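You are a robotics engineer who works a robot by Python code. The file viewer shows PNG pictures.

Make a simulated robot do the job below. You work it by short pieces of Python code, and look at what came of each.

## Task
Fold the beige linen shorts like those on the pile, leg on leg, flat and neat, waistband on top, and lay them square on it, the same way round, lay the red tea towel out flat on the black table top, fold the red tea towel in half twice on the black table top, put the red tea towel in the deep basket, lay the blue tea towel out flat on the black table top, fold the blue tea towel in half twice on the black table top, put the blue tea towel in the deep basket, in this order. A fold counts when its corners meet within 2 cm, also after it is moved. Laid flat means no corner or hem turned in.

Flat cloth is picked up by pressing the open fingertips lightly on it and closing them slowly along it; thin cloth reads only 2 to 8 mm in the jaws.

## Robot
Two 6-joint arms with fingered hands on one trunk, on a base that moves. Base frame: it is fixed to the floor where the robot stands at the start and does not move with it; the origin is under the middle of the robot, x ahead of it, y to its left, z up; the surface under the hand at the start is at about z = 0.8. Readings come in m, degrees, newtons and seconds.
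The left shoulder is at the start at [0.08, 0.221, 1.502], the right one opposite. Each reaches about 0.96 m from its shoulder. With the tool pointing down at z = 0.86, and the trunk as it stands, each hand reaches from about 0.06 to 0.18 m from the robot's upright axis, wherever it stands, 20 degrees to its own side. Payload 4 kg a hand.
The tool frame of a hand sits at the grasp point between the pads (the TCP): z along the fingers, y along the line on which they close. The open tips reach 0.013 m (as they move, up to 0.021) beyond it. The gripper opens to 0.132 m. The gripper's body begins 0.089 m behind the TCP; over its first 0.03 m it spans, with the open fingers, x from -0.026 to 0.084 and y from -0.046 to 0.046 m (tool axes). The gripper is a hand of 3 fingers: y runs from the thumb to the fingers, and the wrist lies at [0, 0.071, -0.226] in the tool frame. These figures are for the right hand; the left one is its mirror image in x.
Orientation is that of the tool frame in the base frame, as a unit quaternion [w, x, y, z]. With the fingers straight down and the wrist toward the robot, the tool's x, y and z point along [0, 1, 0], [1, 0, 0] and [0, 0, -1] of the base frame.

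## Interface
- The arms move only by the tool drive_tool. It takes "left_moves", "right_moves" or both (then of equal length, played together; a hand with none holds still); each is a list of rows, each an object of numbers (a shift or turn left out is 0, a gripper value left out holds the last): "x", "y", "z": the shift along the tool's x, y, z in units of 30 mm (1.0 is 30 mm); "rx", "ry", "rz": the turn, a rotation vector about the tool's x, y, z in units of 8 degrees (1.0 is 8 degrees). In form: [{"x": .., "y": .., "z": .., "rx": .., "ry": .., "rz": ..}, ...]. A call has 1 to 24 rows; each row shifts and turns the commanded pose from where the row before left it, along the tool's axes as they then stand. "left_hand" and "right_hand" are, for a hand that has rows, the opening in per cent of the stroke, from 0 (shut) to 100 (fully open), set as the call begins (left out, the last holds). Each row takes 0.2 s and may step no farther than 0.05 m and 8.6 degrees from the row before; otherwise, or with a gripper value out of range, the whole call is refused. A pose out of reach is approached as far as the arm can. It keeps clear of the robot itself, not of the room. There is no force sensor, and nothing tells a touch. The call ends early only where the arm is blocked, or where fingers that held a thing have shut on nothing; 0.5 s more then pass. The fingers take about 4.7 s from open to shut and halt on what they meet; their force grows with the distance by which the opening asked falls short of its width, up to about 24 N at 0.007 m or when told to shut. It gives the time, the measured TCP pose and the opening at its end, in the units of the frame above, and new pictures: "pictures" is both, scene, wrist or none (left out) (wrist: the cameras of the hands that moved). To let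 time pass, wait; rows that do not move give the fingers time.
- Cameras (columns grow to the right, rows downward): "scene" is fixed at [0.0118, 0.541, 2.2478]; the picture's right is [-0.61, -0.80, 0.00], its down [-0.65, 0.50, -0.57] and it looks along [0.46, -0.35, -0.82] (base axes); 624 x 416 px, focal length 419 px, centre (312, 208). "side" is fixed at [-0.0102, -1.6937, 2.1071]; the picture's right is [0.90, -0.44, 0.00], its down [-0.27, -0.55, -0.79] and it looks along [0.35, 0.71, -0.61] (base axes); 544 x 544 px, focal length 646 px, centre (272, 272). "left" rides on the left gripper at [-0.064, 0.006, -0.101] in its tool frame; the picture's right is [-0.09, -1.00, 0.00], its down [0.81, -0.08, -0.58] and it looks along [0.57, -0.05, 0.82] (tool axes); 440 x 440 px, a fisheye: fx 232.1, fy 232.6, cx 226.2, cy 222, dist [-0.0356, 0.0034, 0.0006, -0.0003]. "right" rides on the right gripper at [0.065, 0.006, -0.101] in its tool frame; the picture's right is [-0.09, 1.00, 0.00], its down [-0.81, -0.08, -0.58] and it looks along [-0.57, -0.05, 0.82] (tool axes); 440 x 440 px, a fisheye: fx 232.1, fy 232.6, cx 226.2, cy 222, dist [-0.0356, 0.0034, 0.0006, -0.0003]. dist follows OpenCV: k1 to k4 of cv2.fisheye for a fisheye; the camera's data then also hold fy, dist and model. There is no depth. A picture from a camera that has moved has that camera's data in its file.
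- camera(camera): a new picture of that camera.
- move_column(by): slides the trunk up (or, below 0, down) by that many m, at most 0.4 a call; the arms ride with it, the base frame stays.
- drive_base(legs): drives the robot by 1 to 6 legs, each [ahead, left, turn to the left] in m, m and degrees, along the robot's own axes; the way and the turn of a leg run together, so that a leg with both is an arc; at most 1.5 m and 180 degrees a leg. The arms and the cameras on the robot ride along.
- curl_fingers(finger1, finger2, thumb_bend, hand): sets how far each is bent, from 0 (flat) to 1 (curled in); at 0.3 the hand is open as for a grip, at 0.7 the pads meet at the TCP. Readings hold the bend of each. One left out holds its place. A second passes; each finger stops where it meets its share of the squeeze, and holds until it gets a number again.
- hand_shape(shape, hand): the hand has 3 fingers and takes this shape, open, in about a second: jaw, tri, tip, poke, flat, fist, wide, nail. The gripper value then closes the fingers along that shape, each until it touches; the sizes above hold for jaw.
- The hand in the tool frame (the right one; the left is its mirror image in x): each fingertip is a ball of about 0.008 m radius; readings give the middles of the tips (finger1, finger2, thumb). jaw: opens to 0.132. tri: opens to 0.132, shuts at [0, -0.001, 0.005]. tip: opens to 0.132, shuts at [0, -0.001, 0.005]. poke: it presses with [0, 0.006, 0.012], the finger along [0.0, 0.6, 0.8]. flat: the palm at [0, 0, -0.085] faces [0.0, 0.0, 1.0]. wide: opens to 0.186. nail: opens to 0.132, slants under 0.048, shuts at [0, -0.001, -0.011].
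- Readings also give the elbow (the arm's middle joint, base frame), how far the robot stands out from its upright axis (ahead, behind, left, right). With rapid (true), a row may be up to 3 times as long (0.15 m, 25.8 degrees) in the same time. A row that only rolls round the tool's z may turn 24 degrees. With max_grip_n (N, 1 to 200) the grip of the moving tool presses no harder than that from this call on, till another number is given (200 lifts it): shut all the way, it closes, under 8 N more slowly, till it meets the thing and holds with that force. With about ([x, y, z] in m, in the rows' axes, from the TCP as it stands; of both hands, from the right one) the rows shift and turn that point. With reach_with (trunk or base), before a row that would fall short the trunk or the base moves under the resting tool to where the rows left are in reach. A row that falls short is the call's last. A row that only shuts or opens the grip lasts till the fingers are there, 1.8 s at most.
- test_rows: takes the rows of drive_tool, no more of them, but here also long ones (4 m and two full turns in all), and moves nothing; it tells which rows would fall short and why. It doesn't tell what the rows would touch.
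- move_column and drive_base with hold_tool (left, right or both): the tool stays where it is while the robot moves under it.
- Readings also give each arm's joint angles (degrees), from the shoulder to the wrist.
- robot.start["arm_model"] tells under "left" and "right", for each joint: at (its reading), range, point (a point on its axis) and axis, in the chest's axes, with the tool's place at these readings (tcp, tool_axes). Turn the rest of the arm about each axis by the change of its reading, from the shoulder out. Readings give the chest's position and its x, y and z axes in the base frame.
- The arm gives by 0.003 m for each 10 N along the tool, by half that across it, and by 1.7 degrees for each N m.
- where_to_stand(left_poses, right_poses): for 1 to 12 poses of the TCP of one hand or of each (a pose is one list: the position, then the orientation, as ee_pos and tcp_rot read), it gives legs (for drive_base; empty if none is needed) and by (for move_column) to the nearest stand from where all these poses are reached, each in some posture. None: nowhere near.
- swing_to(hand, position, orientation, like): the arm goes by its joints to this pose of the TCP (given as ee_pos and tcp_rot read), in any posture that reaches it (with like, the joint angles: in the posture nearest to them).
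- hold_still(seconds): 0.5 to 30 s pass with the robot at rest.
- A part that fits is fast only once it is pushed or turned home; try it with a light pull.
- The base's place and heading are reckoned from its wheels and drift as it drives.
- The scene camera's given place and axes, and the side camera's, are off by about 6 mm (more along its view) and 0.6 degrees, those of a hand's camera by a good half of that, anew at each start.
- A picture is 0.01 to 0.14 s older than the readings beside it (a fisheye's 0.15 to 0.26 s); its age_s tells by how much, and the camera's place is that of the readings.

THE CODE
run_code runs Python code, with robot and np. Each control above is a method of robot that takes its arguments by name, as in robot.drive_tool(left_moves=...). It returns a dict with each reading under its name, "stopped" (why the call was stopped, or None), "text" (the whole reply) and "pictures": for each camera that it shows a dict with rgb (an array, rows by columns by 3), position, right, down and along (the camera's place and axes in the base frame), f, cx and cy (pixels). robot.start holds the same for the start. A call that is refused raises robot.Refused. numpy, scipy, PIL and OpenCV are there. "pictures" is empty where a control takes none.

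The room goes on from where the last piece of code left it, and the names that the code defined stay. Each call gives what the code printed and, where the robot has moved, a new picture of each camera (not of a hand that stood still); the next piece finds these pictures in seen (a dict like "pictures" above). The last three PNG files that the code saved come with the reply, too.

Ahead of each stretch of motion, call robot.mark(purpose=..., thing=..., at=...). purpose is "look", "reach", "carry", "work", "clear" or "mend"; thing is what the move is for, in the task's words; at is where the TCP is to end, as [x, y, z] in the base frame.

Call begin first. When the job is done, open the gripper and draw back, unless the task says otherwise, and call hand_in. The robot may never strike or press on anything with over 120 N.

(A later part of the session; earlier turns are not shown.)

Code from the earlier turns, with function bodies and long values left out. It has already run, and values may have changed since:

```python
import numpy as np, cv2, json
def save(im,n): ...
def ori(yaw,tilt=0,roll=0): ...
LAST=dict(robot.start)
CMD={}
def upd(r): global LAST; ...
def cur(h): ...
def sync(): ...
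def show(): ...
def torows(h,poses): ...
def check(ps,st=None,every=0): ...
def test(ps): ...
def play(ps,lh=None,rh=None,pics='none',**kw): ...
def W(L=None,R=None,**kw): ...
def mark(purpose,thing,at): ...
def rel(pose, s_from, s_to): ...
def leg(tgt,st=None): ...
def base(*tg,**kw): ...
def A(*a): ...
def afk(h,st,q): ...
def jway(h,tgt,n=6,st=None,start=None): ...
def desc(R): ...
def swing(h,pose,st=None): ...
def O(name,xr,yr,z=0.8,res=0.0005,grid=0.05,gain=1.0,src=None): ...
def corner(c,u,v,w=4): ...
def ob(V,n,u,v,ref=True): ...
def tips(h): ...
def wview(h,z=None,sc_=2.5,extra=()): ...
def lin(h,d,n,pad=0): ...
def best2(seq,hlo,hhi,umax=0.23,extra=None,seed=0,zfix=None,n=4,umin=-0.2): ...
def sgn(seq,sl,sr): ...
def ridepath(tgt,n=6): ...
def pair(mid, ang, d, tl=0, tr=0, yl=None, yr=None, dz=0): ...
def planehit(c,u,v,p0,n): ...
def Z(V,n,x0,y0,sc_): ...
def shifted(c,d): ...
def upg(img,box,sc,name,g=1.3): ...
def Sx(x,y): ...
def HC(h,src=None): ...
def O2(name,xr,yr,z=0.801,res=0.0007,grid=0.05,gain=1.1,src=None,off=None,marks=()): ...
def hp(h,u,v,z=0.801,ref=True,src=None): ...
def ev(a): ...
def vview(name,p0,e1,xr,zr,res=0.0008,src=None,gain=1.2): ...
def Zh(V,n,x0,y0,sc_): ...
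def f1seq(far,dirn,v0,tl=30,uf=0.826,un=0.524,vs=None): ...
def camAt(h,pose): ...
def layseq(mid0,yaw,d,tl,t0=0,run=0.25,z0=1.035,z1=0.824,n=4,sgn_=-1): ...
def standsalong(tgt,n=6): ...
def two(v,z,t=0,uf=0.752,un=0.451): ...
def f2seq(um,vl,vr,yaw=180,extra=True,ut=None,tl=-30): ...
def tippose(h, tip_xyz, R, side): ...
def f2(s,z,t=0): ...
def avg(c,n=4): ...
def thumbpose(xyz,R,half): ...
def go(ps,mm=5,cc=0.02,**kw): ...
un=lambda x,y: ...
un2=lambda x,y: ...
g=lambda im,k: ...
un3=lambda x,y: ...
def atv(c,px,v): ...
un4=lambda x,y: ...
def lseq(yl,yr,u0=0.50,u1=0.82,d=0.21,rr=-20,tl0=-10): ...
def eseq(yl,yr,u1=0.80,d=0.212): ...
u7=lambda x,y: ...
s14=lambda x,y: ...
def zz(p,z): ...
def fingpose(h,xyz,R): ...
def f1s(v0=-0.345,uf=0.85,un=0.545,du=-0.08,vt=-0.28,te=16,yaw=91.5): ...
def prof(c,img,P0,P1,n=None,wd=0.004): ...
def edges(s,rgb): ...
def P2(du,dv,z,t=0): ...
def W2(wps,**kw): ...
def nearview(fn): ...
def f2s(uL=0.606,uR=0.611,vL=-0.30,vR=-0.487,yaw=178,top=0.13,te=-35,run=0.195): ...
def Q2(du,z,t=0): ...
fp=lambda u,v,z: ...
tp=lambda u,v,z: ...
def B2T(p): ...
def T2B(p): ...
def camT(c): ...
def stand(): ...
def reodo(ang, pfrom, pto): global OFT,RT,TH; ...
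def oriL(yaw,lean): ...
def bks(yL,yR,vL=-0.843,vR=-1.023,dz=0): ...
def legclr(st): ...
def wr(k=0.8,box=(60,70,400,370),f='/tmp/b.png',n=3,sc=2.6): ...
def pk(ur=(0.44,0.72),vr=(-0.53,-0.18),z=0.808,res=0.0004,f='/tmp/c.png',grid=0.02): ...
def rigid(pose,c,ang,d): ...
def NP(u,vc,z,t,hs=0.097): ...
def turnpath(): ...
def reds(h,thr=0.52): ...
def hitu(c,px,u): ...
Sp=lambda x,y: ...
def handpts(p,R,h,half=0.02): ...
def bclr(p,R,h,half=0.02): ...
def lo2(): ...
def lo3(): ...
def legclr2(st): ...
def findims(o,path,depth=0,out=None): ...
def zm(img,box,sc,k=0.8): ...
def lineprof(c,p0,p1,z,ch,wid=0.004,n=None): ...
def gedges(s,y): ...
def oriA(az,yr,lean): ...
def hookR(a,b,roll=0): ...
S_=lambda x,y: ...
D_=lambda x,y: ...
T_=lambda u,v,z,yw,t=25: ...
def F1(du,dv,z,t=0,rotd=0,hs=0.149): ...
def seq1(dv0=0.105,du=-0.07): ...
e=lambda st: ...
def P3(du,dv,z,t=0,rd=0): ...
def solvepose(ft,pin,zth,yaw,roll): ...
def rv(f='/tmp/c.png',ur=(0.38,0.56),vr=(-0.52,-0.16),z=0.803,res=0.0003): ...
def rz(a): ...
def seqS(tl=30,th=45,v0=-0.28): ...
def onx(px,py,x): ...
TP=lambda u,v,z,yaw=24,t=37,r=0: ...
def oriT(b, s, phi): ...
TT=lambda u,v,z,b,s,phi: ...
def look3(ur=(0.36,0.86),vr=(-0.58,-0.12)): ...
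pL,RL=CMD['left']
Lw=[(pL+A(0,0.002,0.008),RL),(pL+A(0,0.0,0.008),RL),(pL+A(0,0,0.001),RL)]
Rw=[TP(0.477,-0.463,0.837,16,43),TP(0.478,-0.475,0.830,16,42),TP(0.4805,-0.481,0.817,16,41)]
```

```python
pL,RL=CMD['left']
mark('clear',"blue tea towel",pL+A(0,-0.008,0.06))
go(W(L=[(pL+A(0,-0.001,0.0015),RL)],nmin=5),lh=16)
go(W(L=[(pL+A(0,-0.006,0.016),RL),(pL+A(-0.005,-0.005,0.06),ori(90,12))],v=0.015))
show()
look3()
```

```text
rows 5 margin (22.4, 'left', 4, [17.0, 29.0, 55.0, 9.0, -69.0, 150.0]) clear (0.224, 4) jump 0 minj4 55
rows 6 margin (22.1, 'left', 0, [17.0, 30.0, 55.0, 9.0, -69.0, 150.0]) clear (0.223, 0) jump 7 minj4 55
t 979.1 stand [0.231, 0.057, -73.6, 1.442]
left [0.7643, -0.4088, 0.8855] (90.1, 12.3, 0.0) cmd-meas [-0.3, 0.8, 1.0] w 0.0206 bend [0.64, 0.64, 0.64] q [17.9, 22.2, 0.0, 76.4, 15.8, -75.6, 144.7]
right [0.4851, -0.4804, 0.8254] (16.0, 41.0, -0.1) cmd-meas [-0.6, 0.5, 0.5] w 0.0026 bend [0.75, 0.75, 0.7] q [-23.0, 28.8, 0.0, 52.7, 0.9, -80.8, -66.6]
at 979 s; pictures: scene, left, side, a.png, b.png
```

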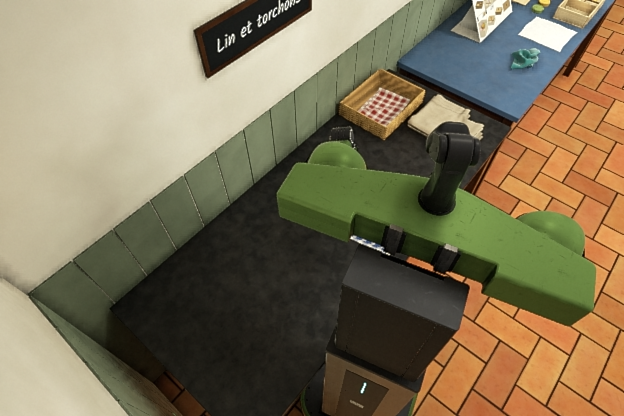

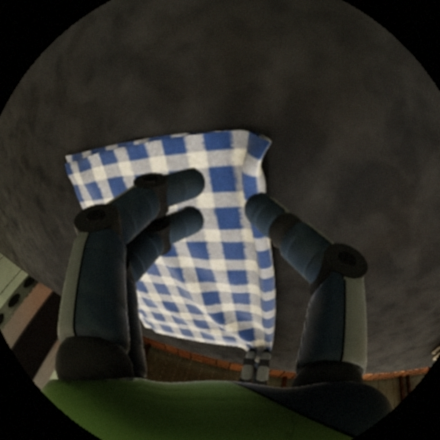

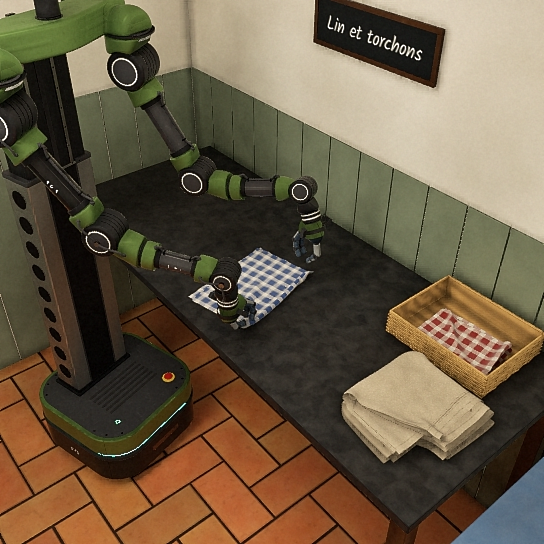

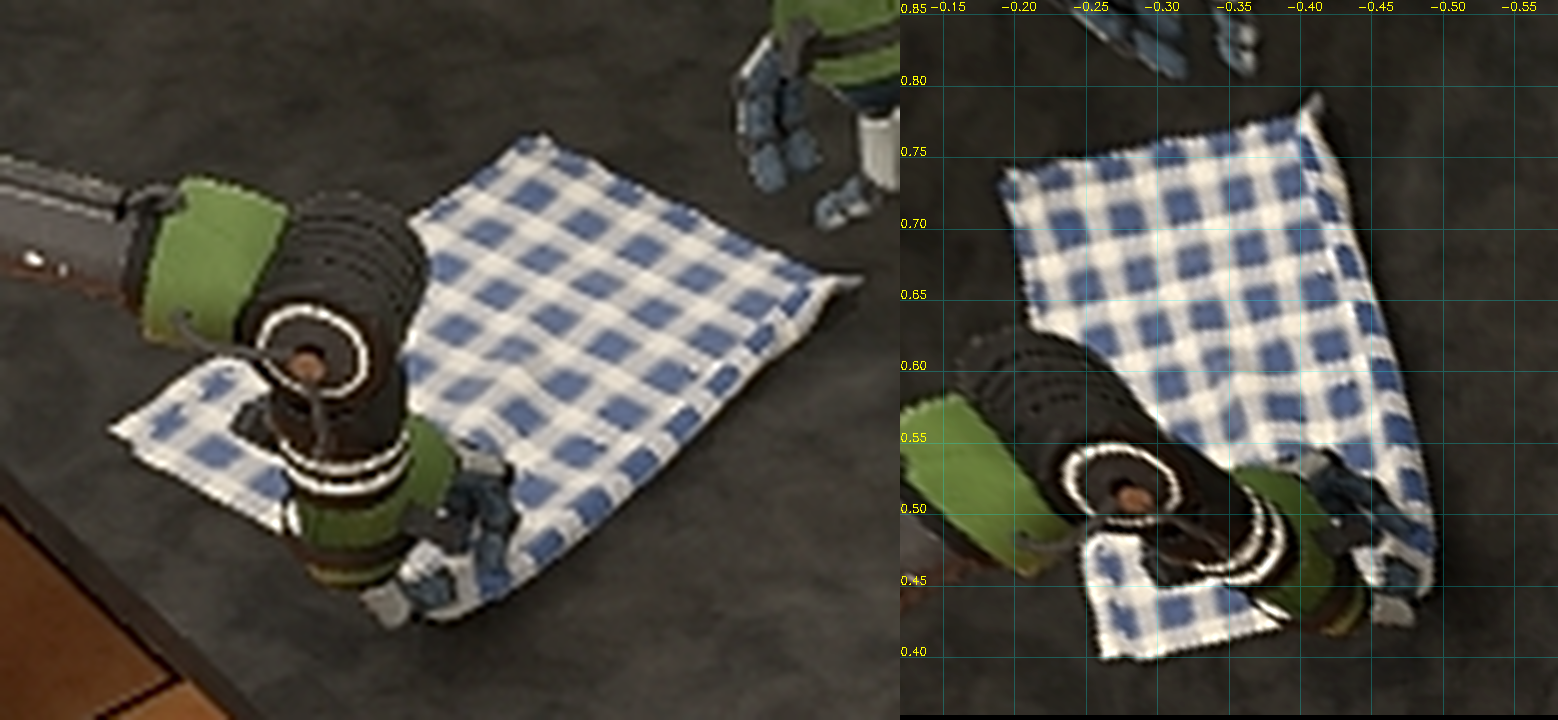

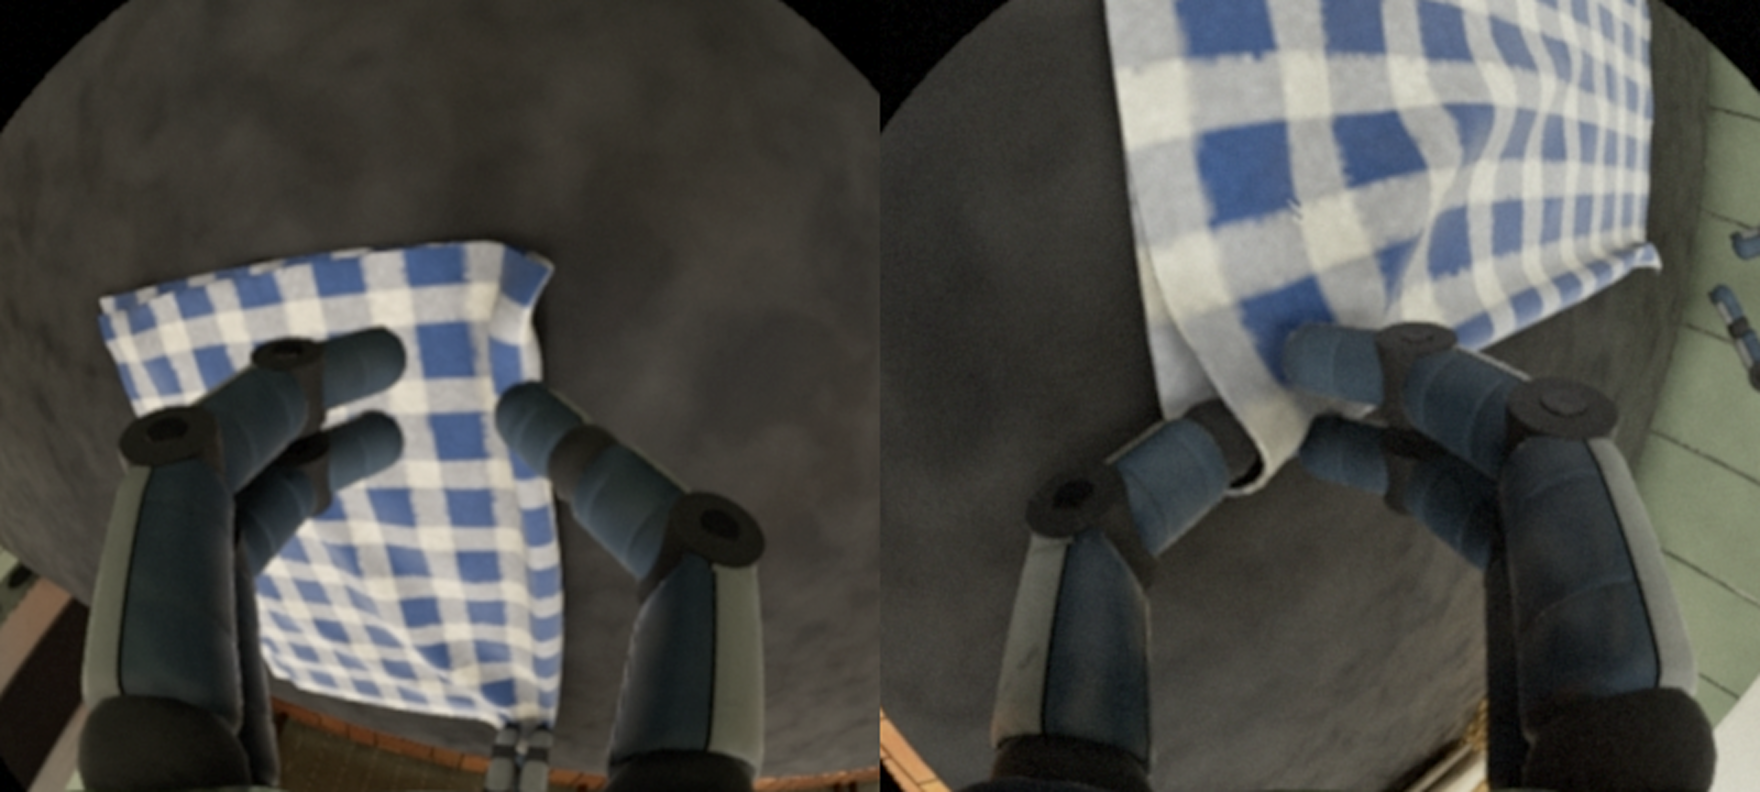

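```python
fL=np.array(LAST['left_fingertips']); print(fL)
RM=ori(62,-12,-12)
FP=lambda u,v,z,R=RM,i=1:(A(u,v,z)-R@fL[i],R)
tg=FP(0.429,-0.300,0.85)
print([np.round(tg[0]+RM@f,3) for f in fL])
ps=W(L=[(A(0.62,-0.32,0.90),ori(75,0,-5)),tg],v=0.04)
check(ps,every=3)
ps2=dict(left=[FP(0.429,-0.304,0.811)],right=[CMD['right']]); check(ps2,every=1)
```

```text
[[-0.0124  0.0195  0.0054]
 [ 0.0118  0.0188  0.0054]
 [-0.0002 -0.0206  0.0041]]
[array([ 0.451, -0.31 ,  0.855]), array([ 0.429, -0.3  ,  0.85 ]), array([ 0.421, -0.339,  0.862])]
0 {'left': [19.0, 18.0, 83.0, 17.0, -77.0, 143.0]} 0.217
3 {'left': [16.0, -3.0, 109.0, 23.0, -77.0, 136.0]} 0.173
6 {'left': [1.0, -16.0, 118.0, 23.0, -63.0, 137.0]} 0.113
9 {'left': [-19.0, -22.0, 116.0, 15.0, -44.0, 146.0]} 0.076
10 {'left': [-22.0, -23.0, 116.0, 13.0, -41.0, 149.0]} 0.072
rows 11 margin (23.3, 'left', 10, [-22.0, -23.0, 116.0, 13.0, -41.0, 149.0]) clear (0.072, 10) jump 11 minj4 83
0 {'left': [-22.0, -21.0, 108.0, 15.0, -35.0, 146.0], 'right': [-23.0, 29.0, 52.0, 1.0, -80.0, -66.0]} 0.091
rows 1 margin (25.8, 'left', 0, [-22.0, -21.0, 108.0, 15.0, -35.0, 146.0]) clear (0.091, 0) jump 0 minj4 52
at 979 s; pictures: none, as the robot has not moved
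```

```python
mark('mend',"blue tea towel's near corner",tg[0])
go(ps)
show(); print(tips('left'))
def lv(f='/tmp/c.png',ur=(0.36,0.56),vr=(-0.42,-0.20),z=0.803,res=0.00025):
    seen['left']=avg('left',4)
    im=O2('left',ur,vr,z=z,res=res,grid=0.02,marks=[tuple(p[:2]) for p in tips('left')]); save(im,f); return im
_=lv()
```

```text
rows 11 margin (23.3, 'left', 10, [-22.0, -23.0, 116.0, 13.0, -41.0, 149.0]) clear (0.072, 10) jump 11 minj4 83
t 981.9 stand [0.231, 0.057, -73.6, 1.442]
left [0.4306, -0.3214, 0.8617] (64.5, -12.5, -11.4) cmd-meas [-0.2, 1.7, -0.2] w 0.0206 bend [0.64, 0.64, 0.64] q [-22.6, -21.6, 0.0, 115.2, 12.7, -41.6, 149.2]
right [0.4841, -0.4808, 0.8253] (16.0, 41.0, -0.1) cmd-meas [0.4, 0.9, 0.6] w 0.0026 bend [0.75, 0.75, 0.7] q [-22.9, 29.0, 0.0, 52.2, 0.9, -80.6, -66.7]
[[ 0.45093515 -0.31125366  0.85498366]
 [ 0.42921745 -0.30167296  0.85022115]
 [ 0.42163108 -0.34039124  0.86211195]]
at 982 s; pictures: scene, left, side, c.png
```

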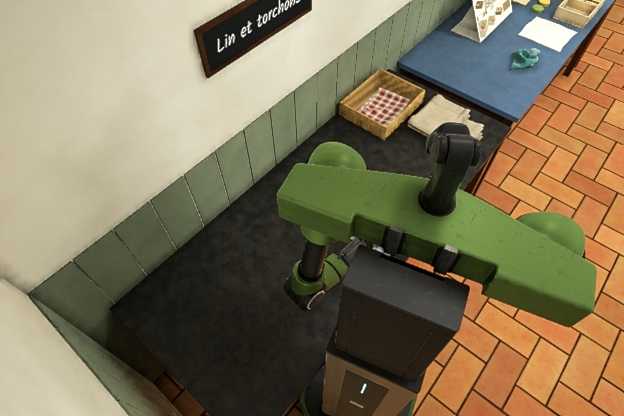

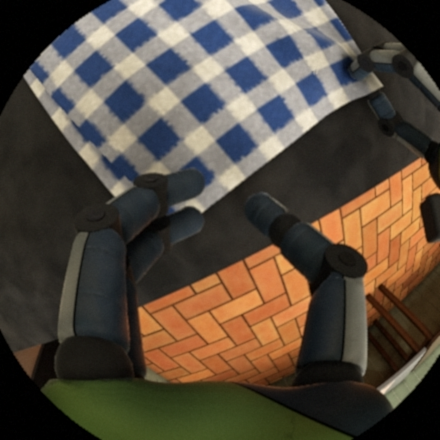

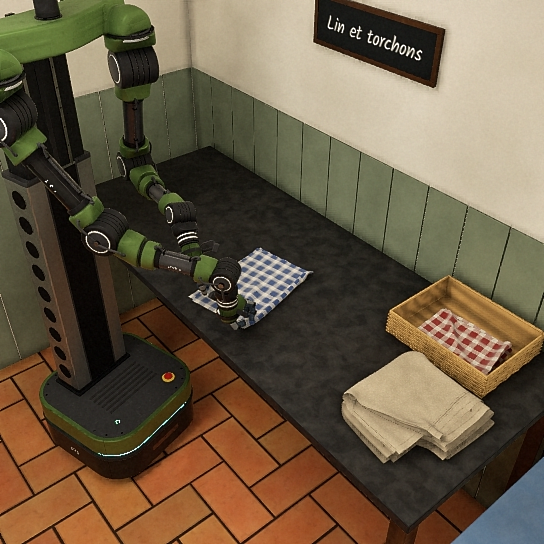

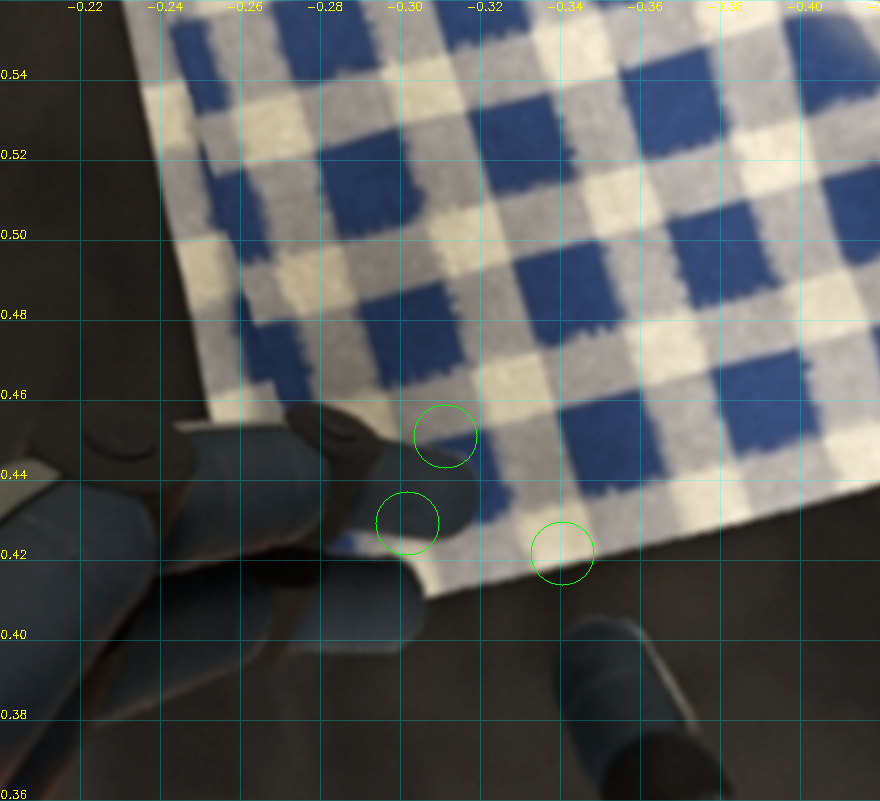

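```python
upd(robot.curl_fingers(finger1=0.50,finger2=0.50,hand='right'))
Lw=[FP(0.4305,-0.301,0.822),FP(0.4305,-0.301,0.8103)]
Rw=[TP(0.481,-0.479,0.812,16,39),TP(0.481,-0.478,0.8072,16,37)]
go(W(L=Lw,R=Rw,v=0.008))
show(); print(tips('left'),tips('right'))
_=lv(); wr(box=(20,20,440,380),sc=2.1)
```

```text
rows 7 margin (23.6, 'left', 0, [-22.0, -23.0, 115.0, 13.0, -41.0, 148.0]) clear (0.073, 0) jump 1 minj4 49
t 985.2 stand [0.231, 0.057, -73.6, 1.442]
left [0.432, -0.3215, 0.8224] (64.5, -12.6, -11.3) cmd-meas [-0.2, 0.8, -0.6] w 0.0206 bend [0.64, 0.64, 0.64] q [-22.0, -20.9, 0.0, 108.2, 15.4, -35.5, 145.9]
right [0.4855, -0.4784, 0.8161] (16.0, 36.8, 0.0) cmd-meas [0.1, 1.7, -0.3] w 0.0344 bend [0.5, 0.5, 0.71] q [-24.7, 30.8, 0.0, 48.8, -2.9, -80.9, -64.2]
[[ 0.45241635 -0.31141427  0.81565064]
 [ 0.43069199 -0.30182561  0.81093471]
 [ 0.42311873 -0.34054869  0.82281826]] [[ 0.5169566  -0.45763809  0.83678357]
 [ 0.52309002 -0.48011861  0.83716772]
 [ 0.48241822 -0.47937998  0.81020388]]
at 985 s; pictures: scene, right, left, side, c.png, b.png
```

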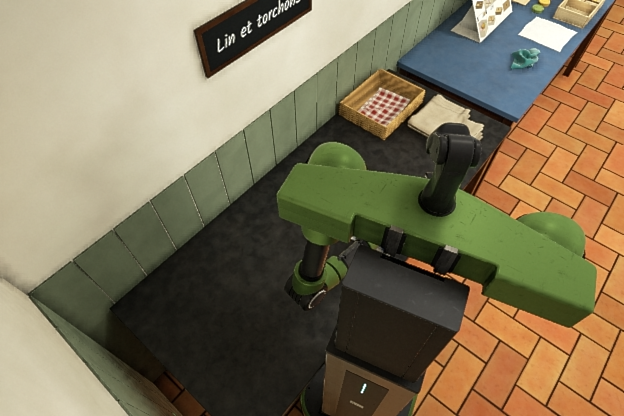

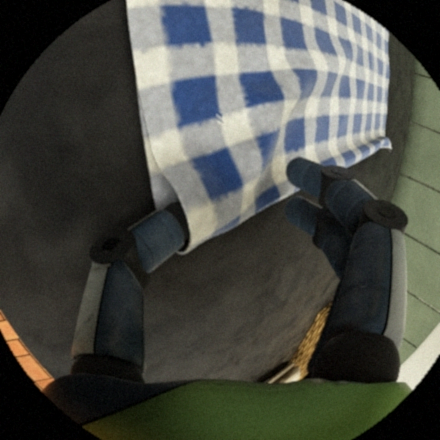

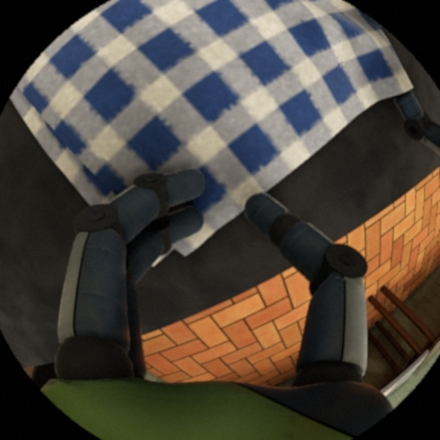

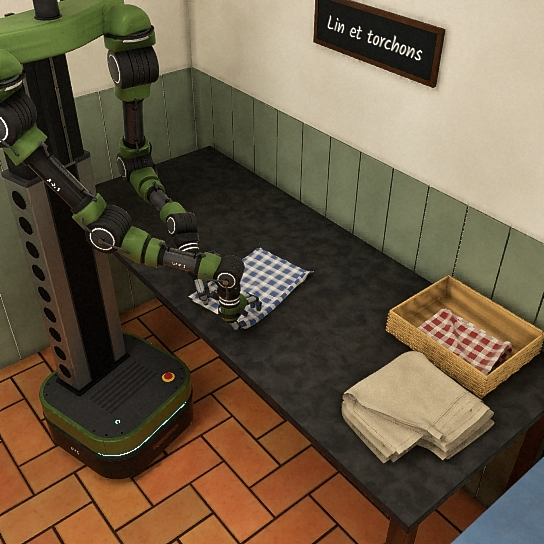

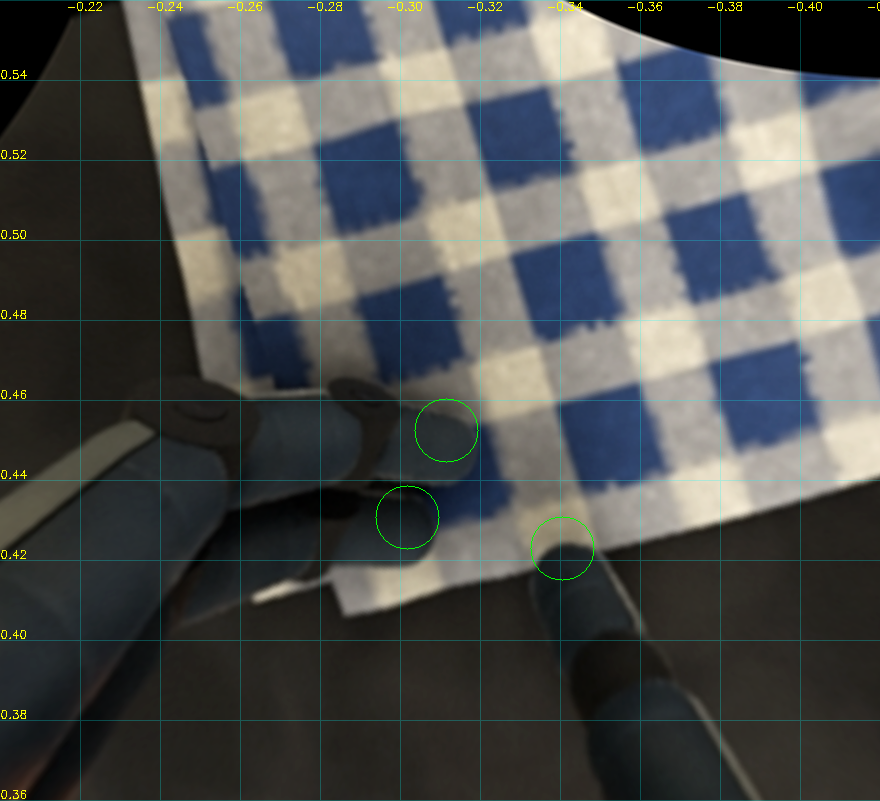

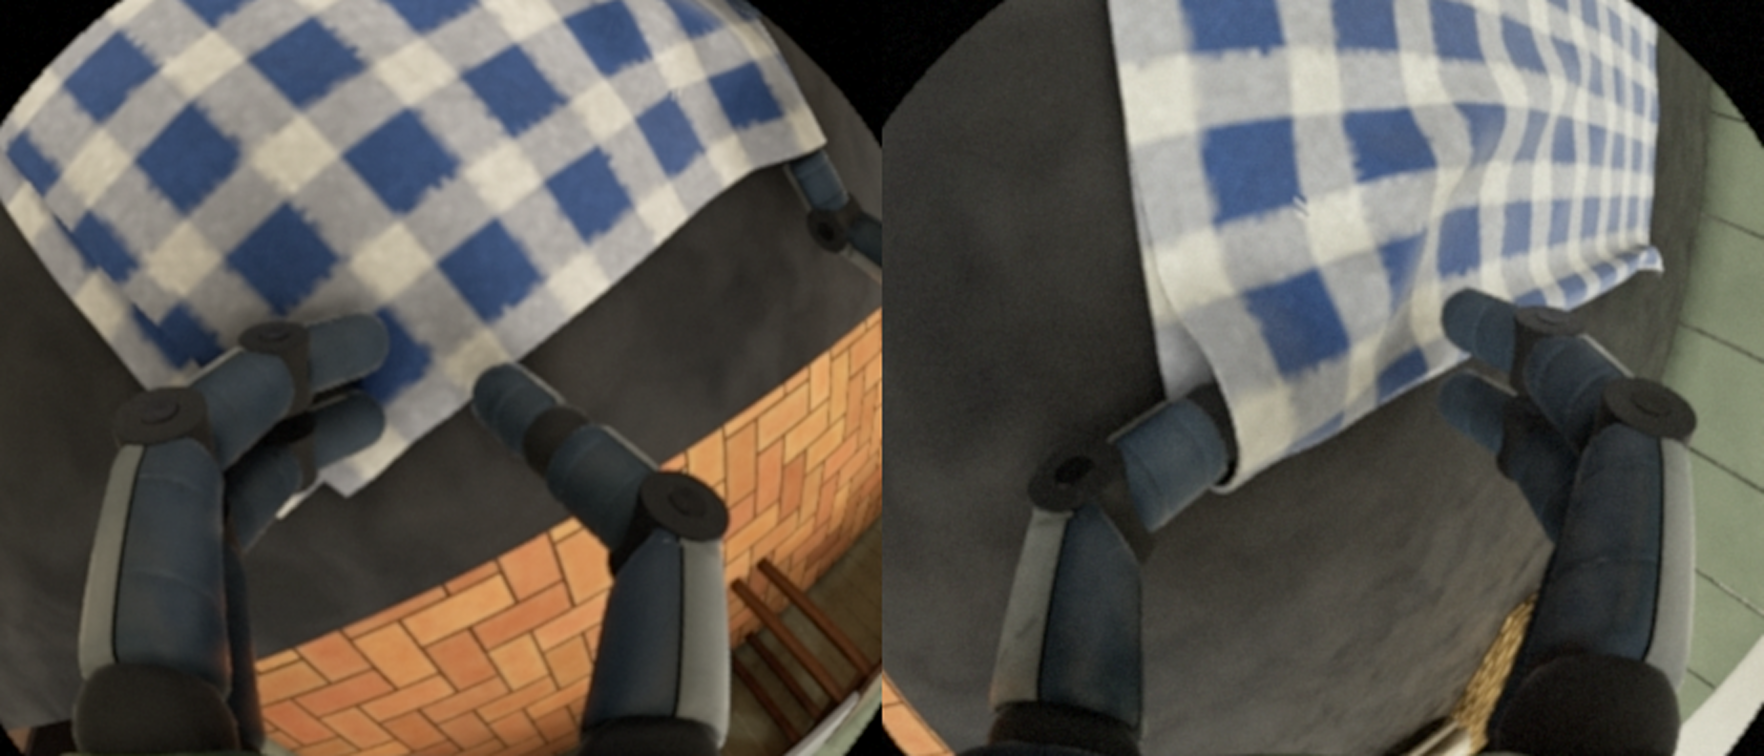

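```python
go(W(L=[FP(0.4315,-0.289,0.8101)],v=0.003))
show(); print(tips('left')[1],tips('right')[2])
_=lv(); wr(box=(20,20,440,380),sc=2.1)
```

```text
rows 6 margin (26.5, 'left', 0, [-22.0, -22.0, 109.0, 16.0, -35.0, 146.0]) clear (0.085, 0) jump 0 minj4 109
t 987.5 stand [0.231, 0.057, -73.6, 1.442]
left [0.4332, -0.31, 0.8211] (64.5, -12.6, -11.3) cmd-meas [-0.4, 1.3, 0.5] w 0.021 bend [0.64, 0.64, 0.64] q [-22.1, -22.6, 0.0, 109.1, 15.7, -34.8, 145.6]
right [0.4849, -0.4776, 0.816] (16.0, 36.8, 0.0) cmd-meas [0.7, 1.0, -0.2] w 0.0342 bend [0.5, 0.5, 0.71] q [-24.6, 30.5, 0.0, 49.2, -2.9, -81.0, -64.3]
[ 0.43182522 -0.29028066  0.80963471] [ 0.48179657 -0.47860956  0.81010388]
at 988 s; pictures: scene, left, side, c.png, b.png
```

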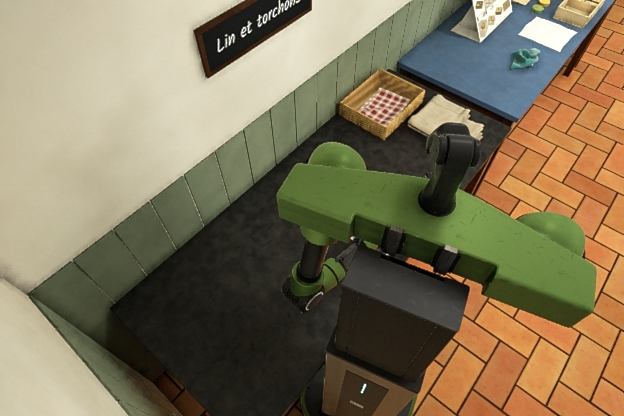

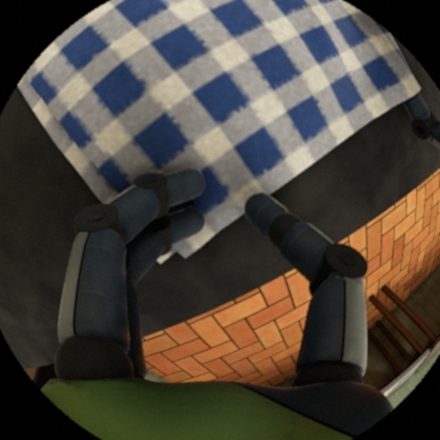

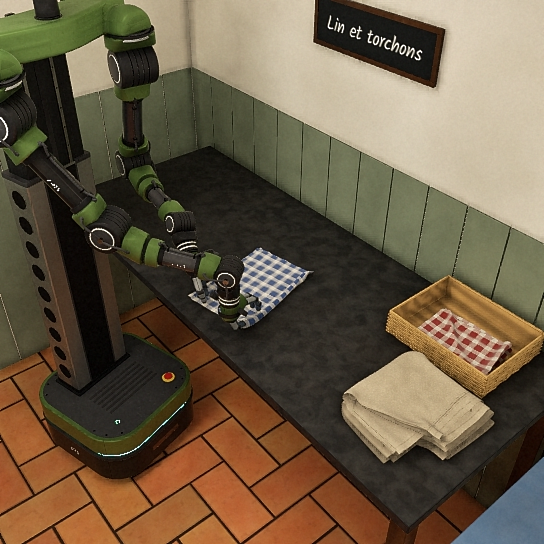

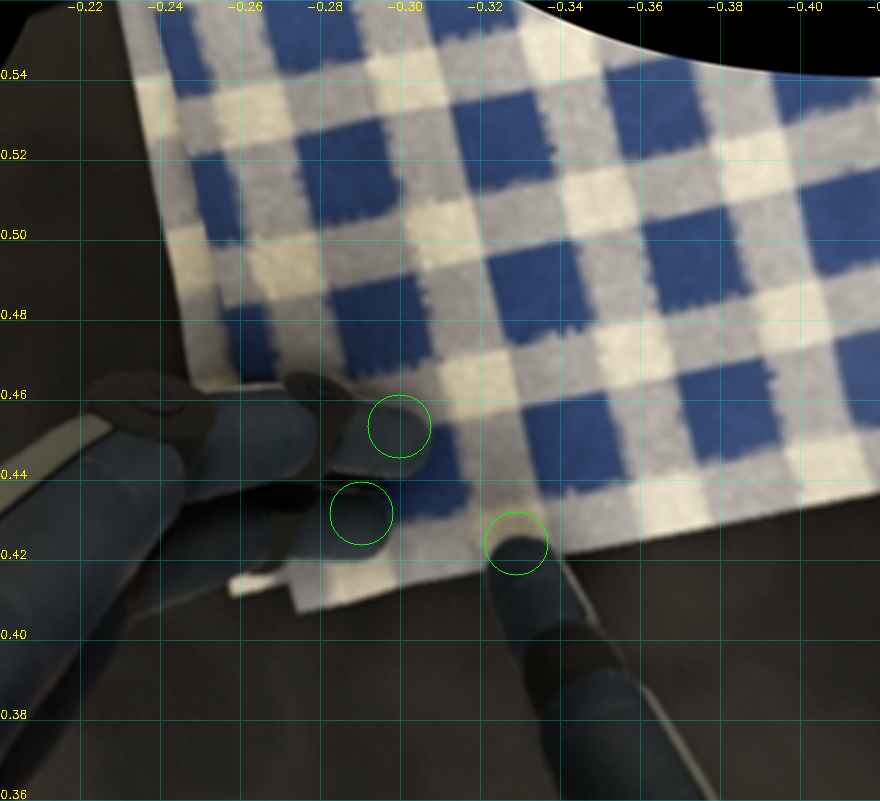

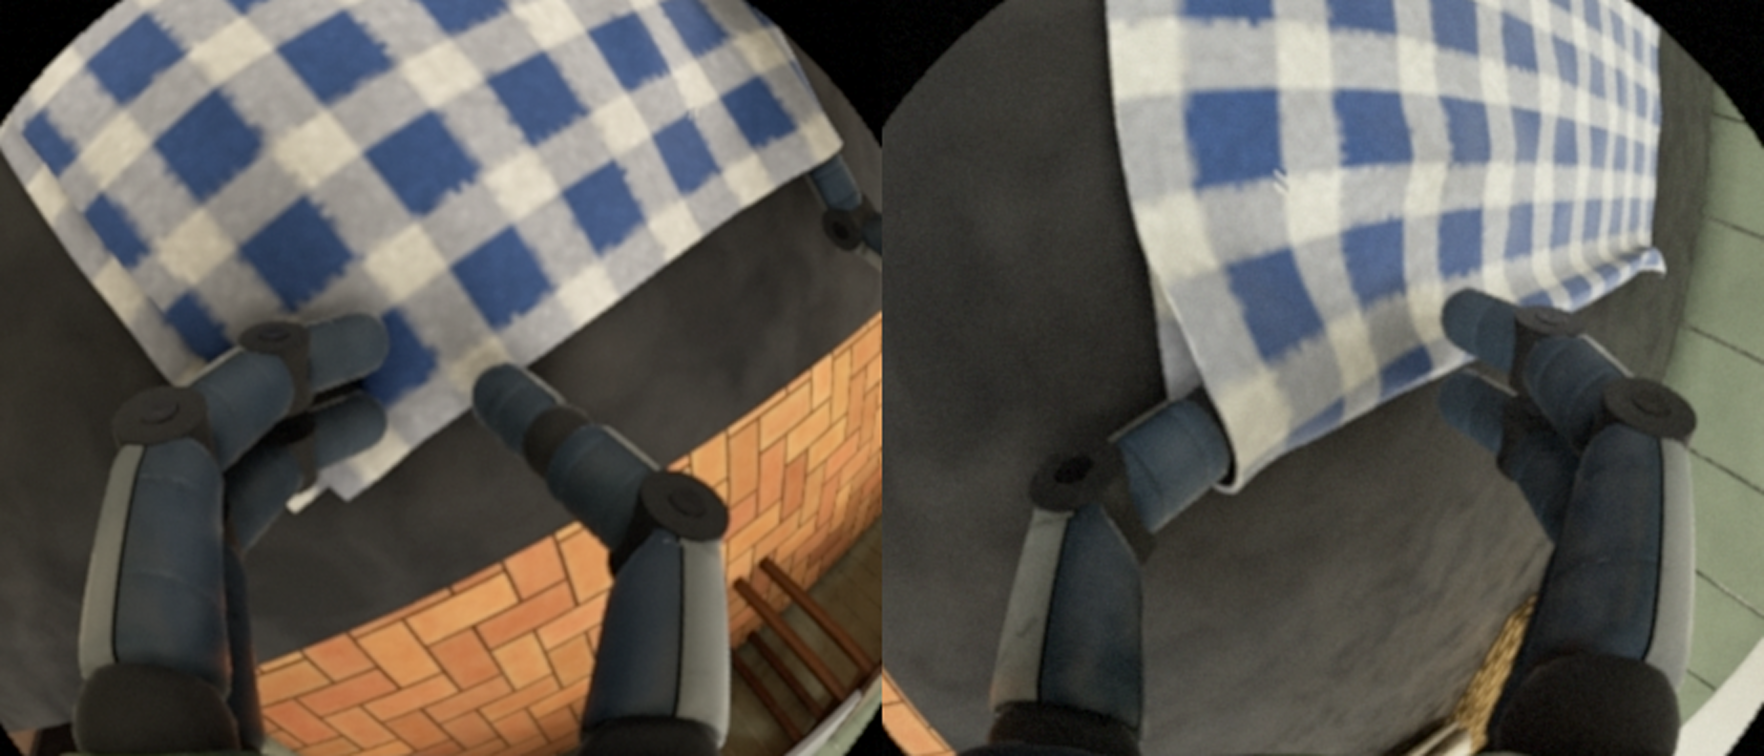

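```python
go(W(L=[FP(0.4335,-0.276,0.8104)],v=0.003))
show(); print(tips('left')[1],tips('right')[2])
_=lv(); wr(box=(20,20,440,380),sc=2.1)
```

```text
rows 6 margin (26.8, 'left', 0, [-22.0, -24.0, 110.0, 16.0, -35.0, 145.0]) clear (0.093, 0) jump 0 minj4 110
t 989.0 stand [0.231, 0.057, -73.6, 1.442]
left [0.435, -0.2974, 0.8217] (64.5, -12.6, -11.3) cmd-meas [-0.2, 1.7, 0.2] w 0.0203 bend [0.64, 0.64, 0.64] q [-21.9, -24.6, 0.0, 110.5, 16.2, -34.3, 145.0]
right [0.4847, -0.4774, 0.816] (16.0, 36.8, 0.0) cmd-meas [0.9, 0.7, -0.2] w 0.0341 bend [0.5, 0.5, 0.71] q [-24.7, 30.5, 0.0, 49.2, -2.9, -81.0, -64.3]
[ 0.43367195 -0.2777057   0.81023471] [ 0.48161895 -0.47838944  0.81010388]
at 989 s; pictures: scene, left, side, c.png, b.png
```

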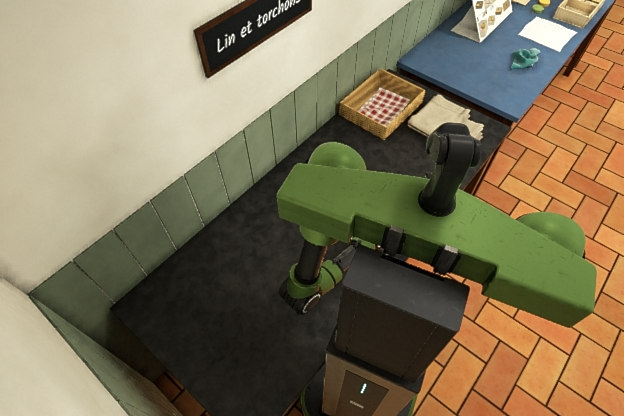

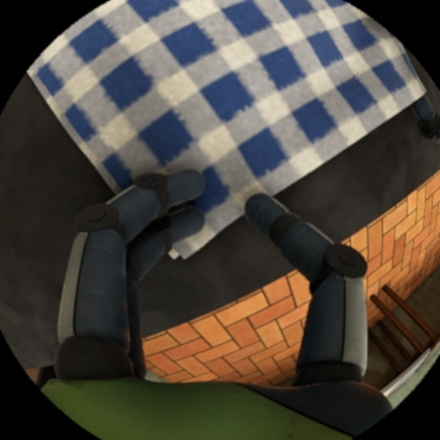

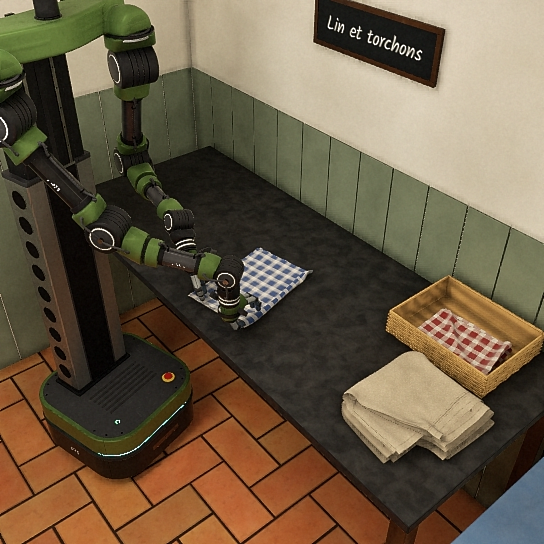

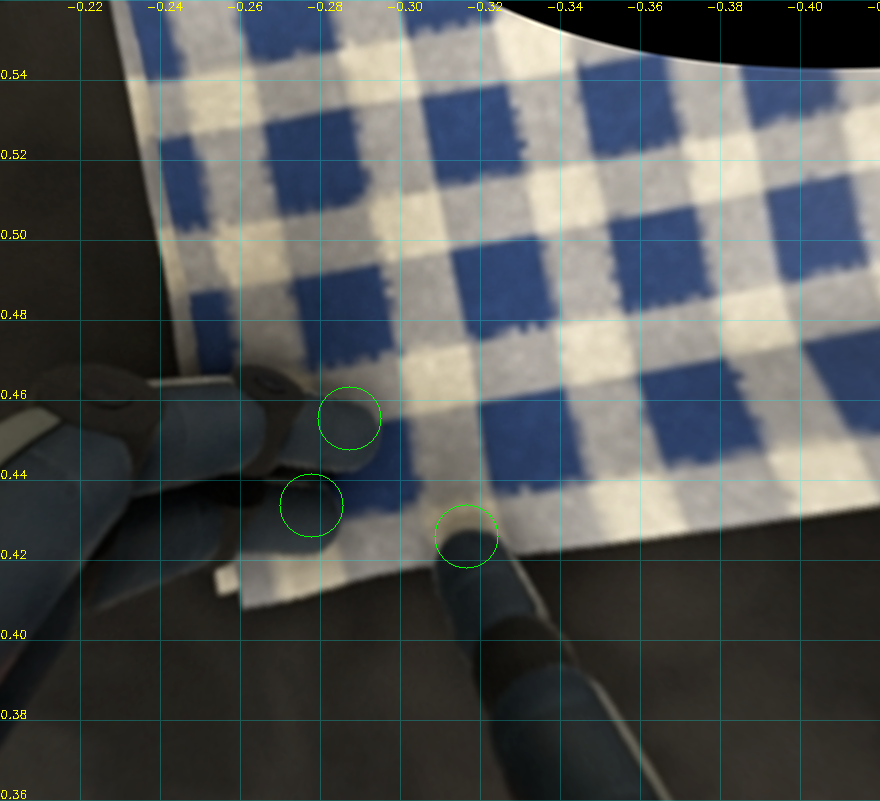

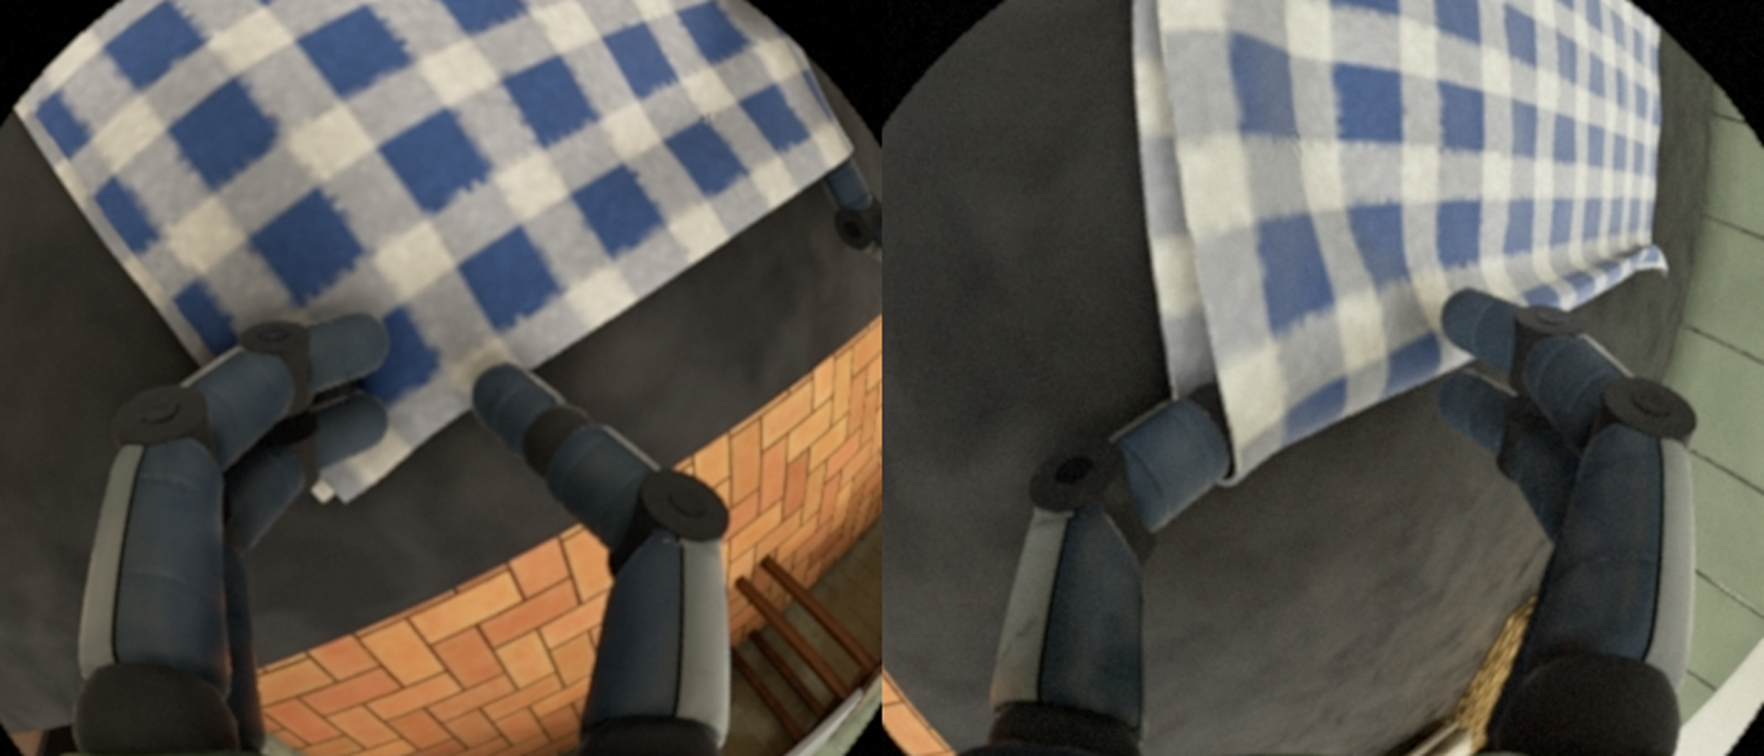

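```python
go(W(L=[FP(0.4355,-0.2655,0.8104)],v=0.003))
show(); print(tips('left')[1],tips('right')[2])
_=lv(); wr(box=(20,20,440,380),sc=2.1)
```

```text
rows 6 margin (27.5, 'left', 0, [-21.0, -26.0, 111.0, 16.0, -34.0, 145.0]) clear (0.102, 0) jump 0 minj4 111
t 990.6 stand [0.231, 0.057, -73.6, 1.442]
left [0.4376, -0.2866, 0.8218] (64.6, -12.7, -11.4) cmd-meas [-0.8, 1.4, 0.1] w 0.0198 bend [0.64, 0.64, 0.64] q [-21.5, -26.2, 0.0, 111.6, 16.9, -33.8, 144.0]
right [0.4847, -0.4772, 0.8159] (16.0, 36.8, 0.0) cmd-meas [0.9, 0.5, -0.1] w 0.0341 bend [0.5, 0.5, 0.71] q [-24.7, 30.5, 0.0, 49.2, -2.9, -81.1, -64.3]
[ 0.43624669 -0.2669451   0.81028452] [ 0.4816402  -0.47819057  0.81000388]
at 991 s; pictures: scene, left, side, c.png, b.png
```

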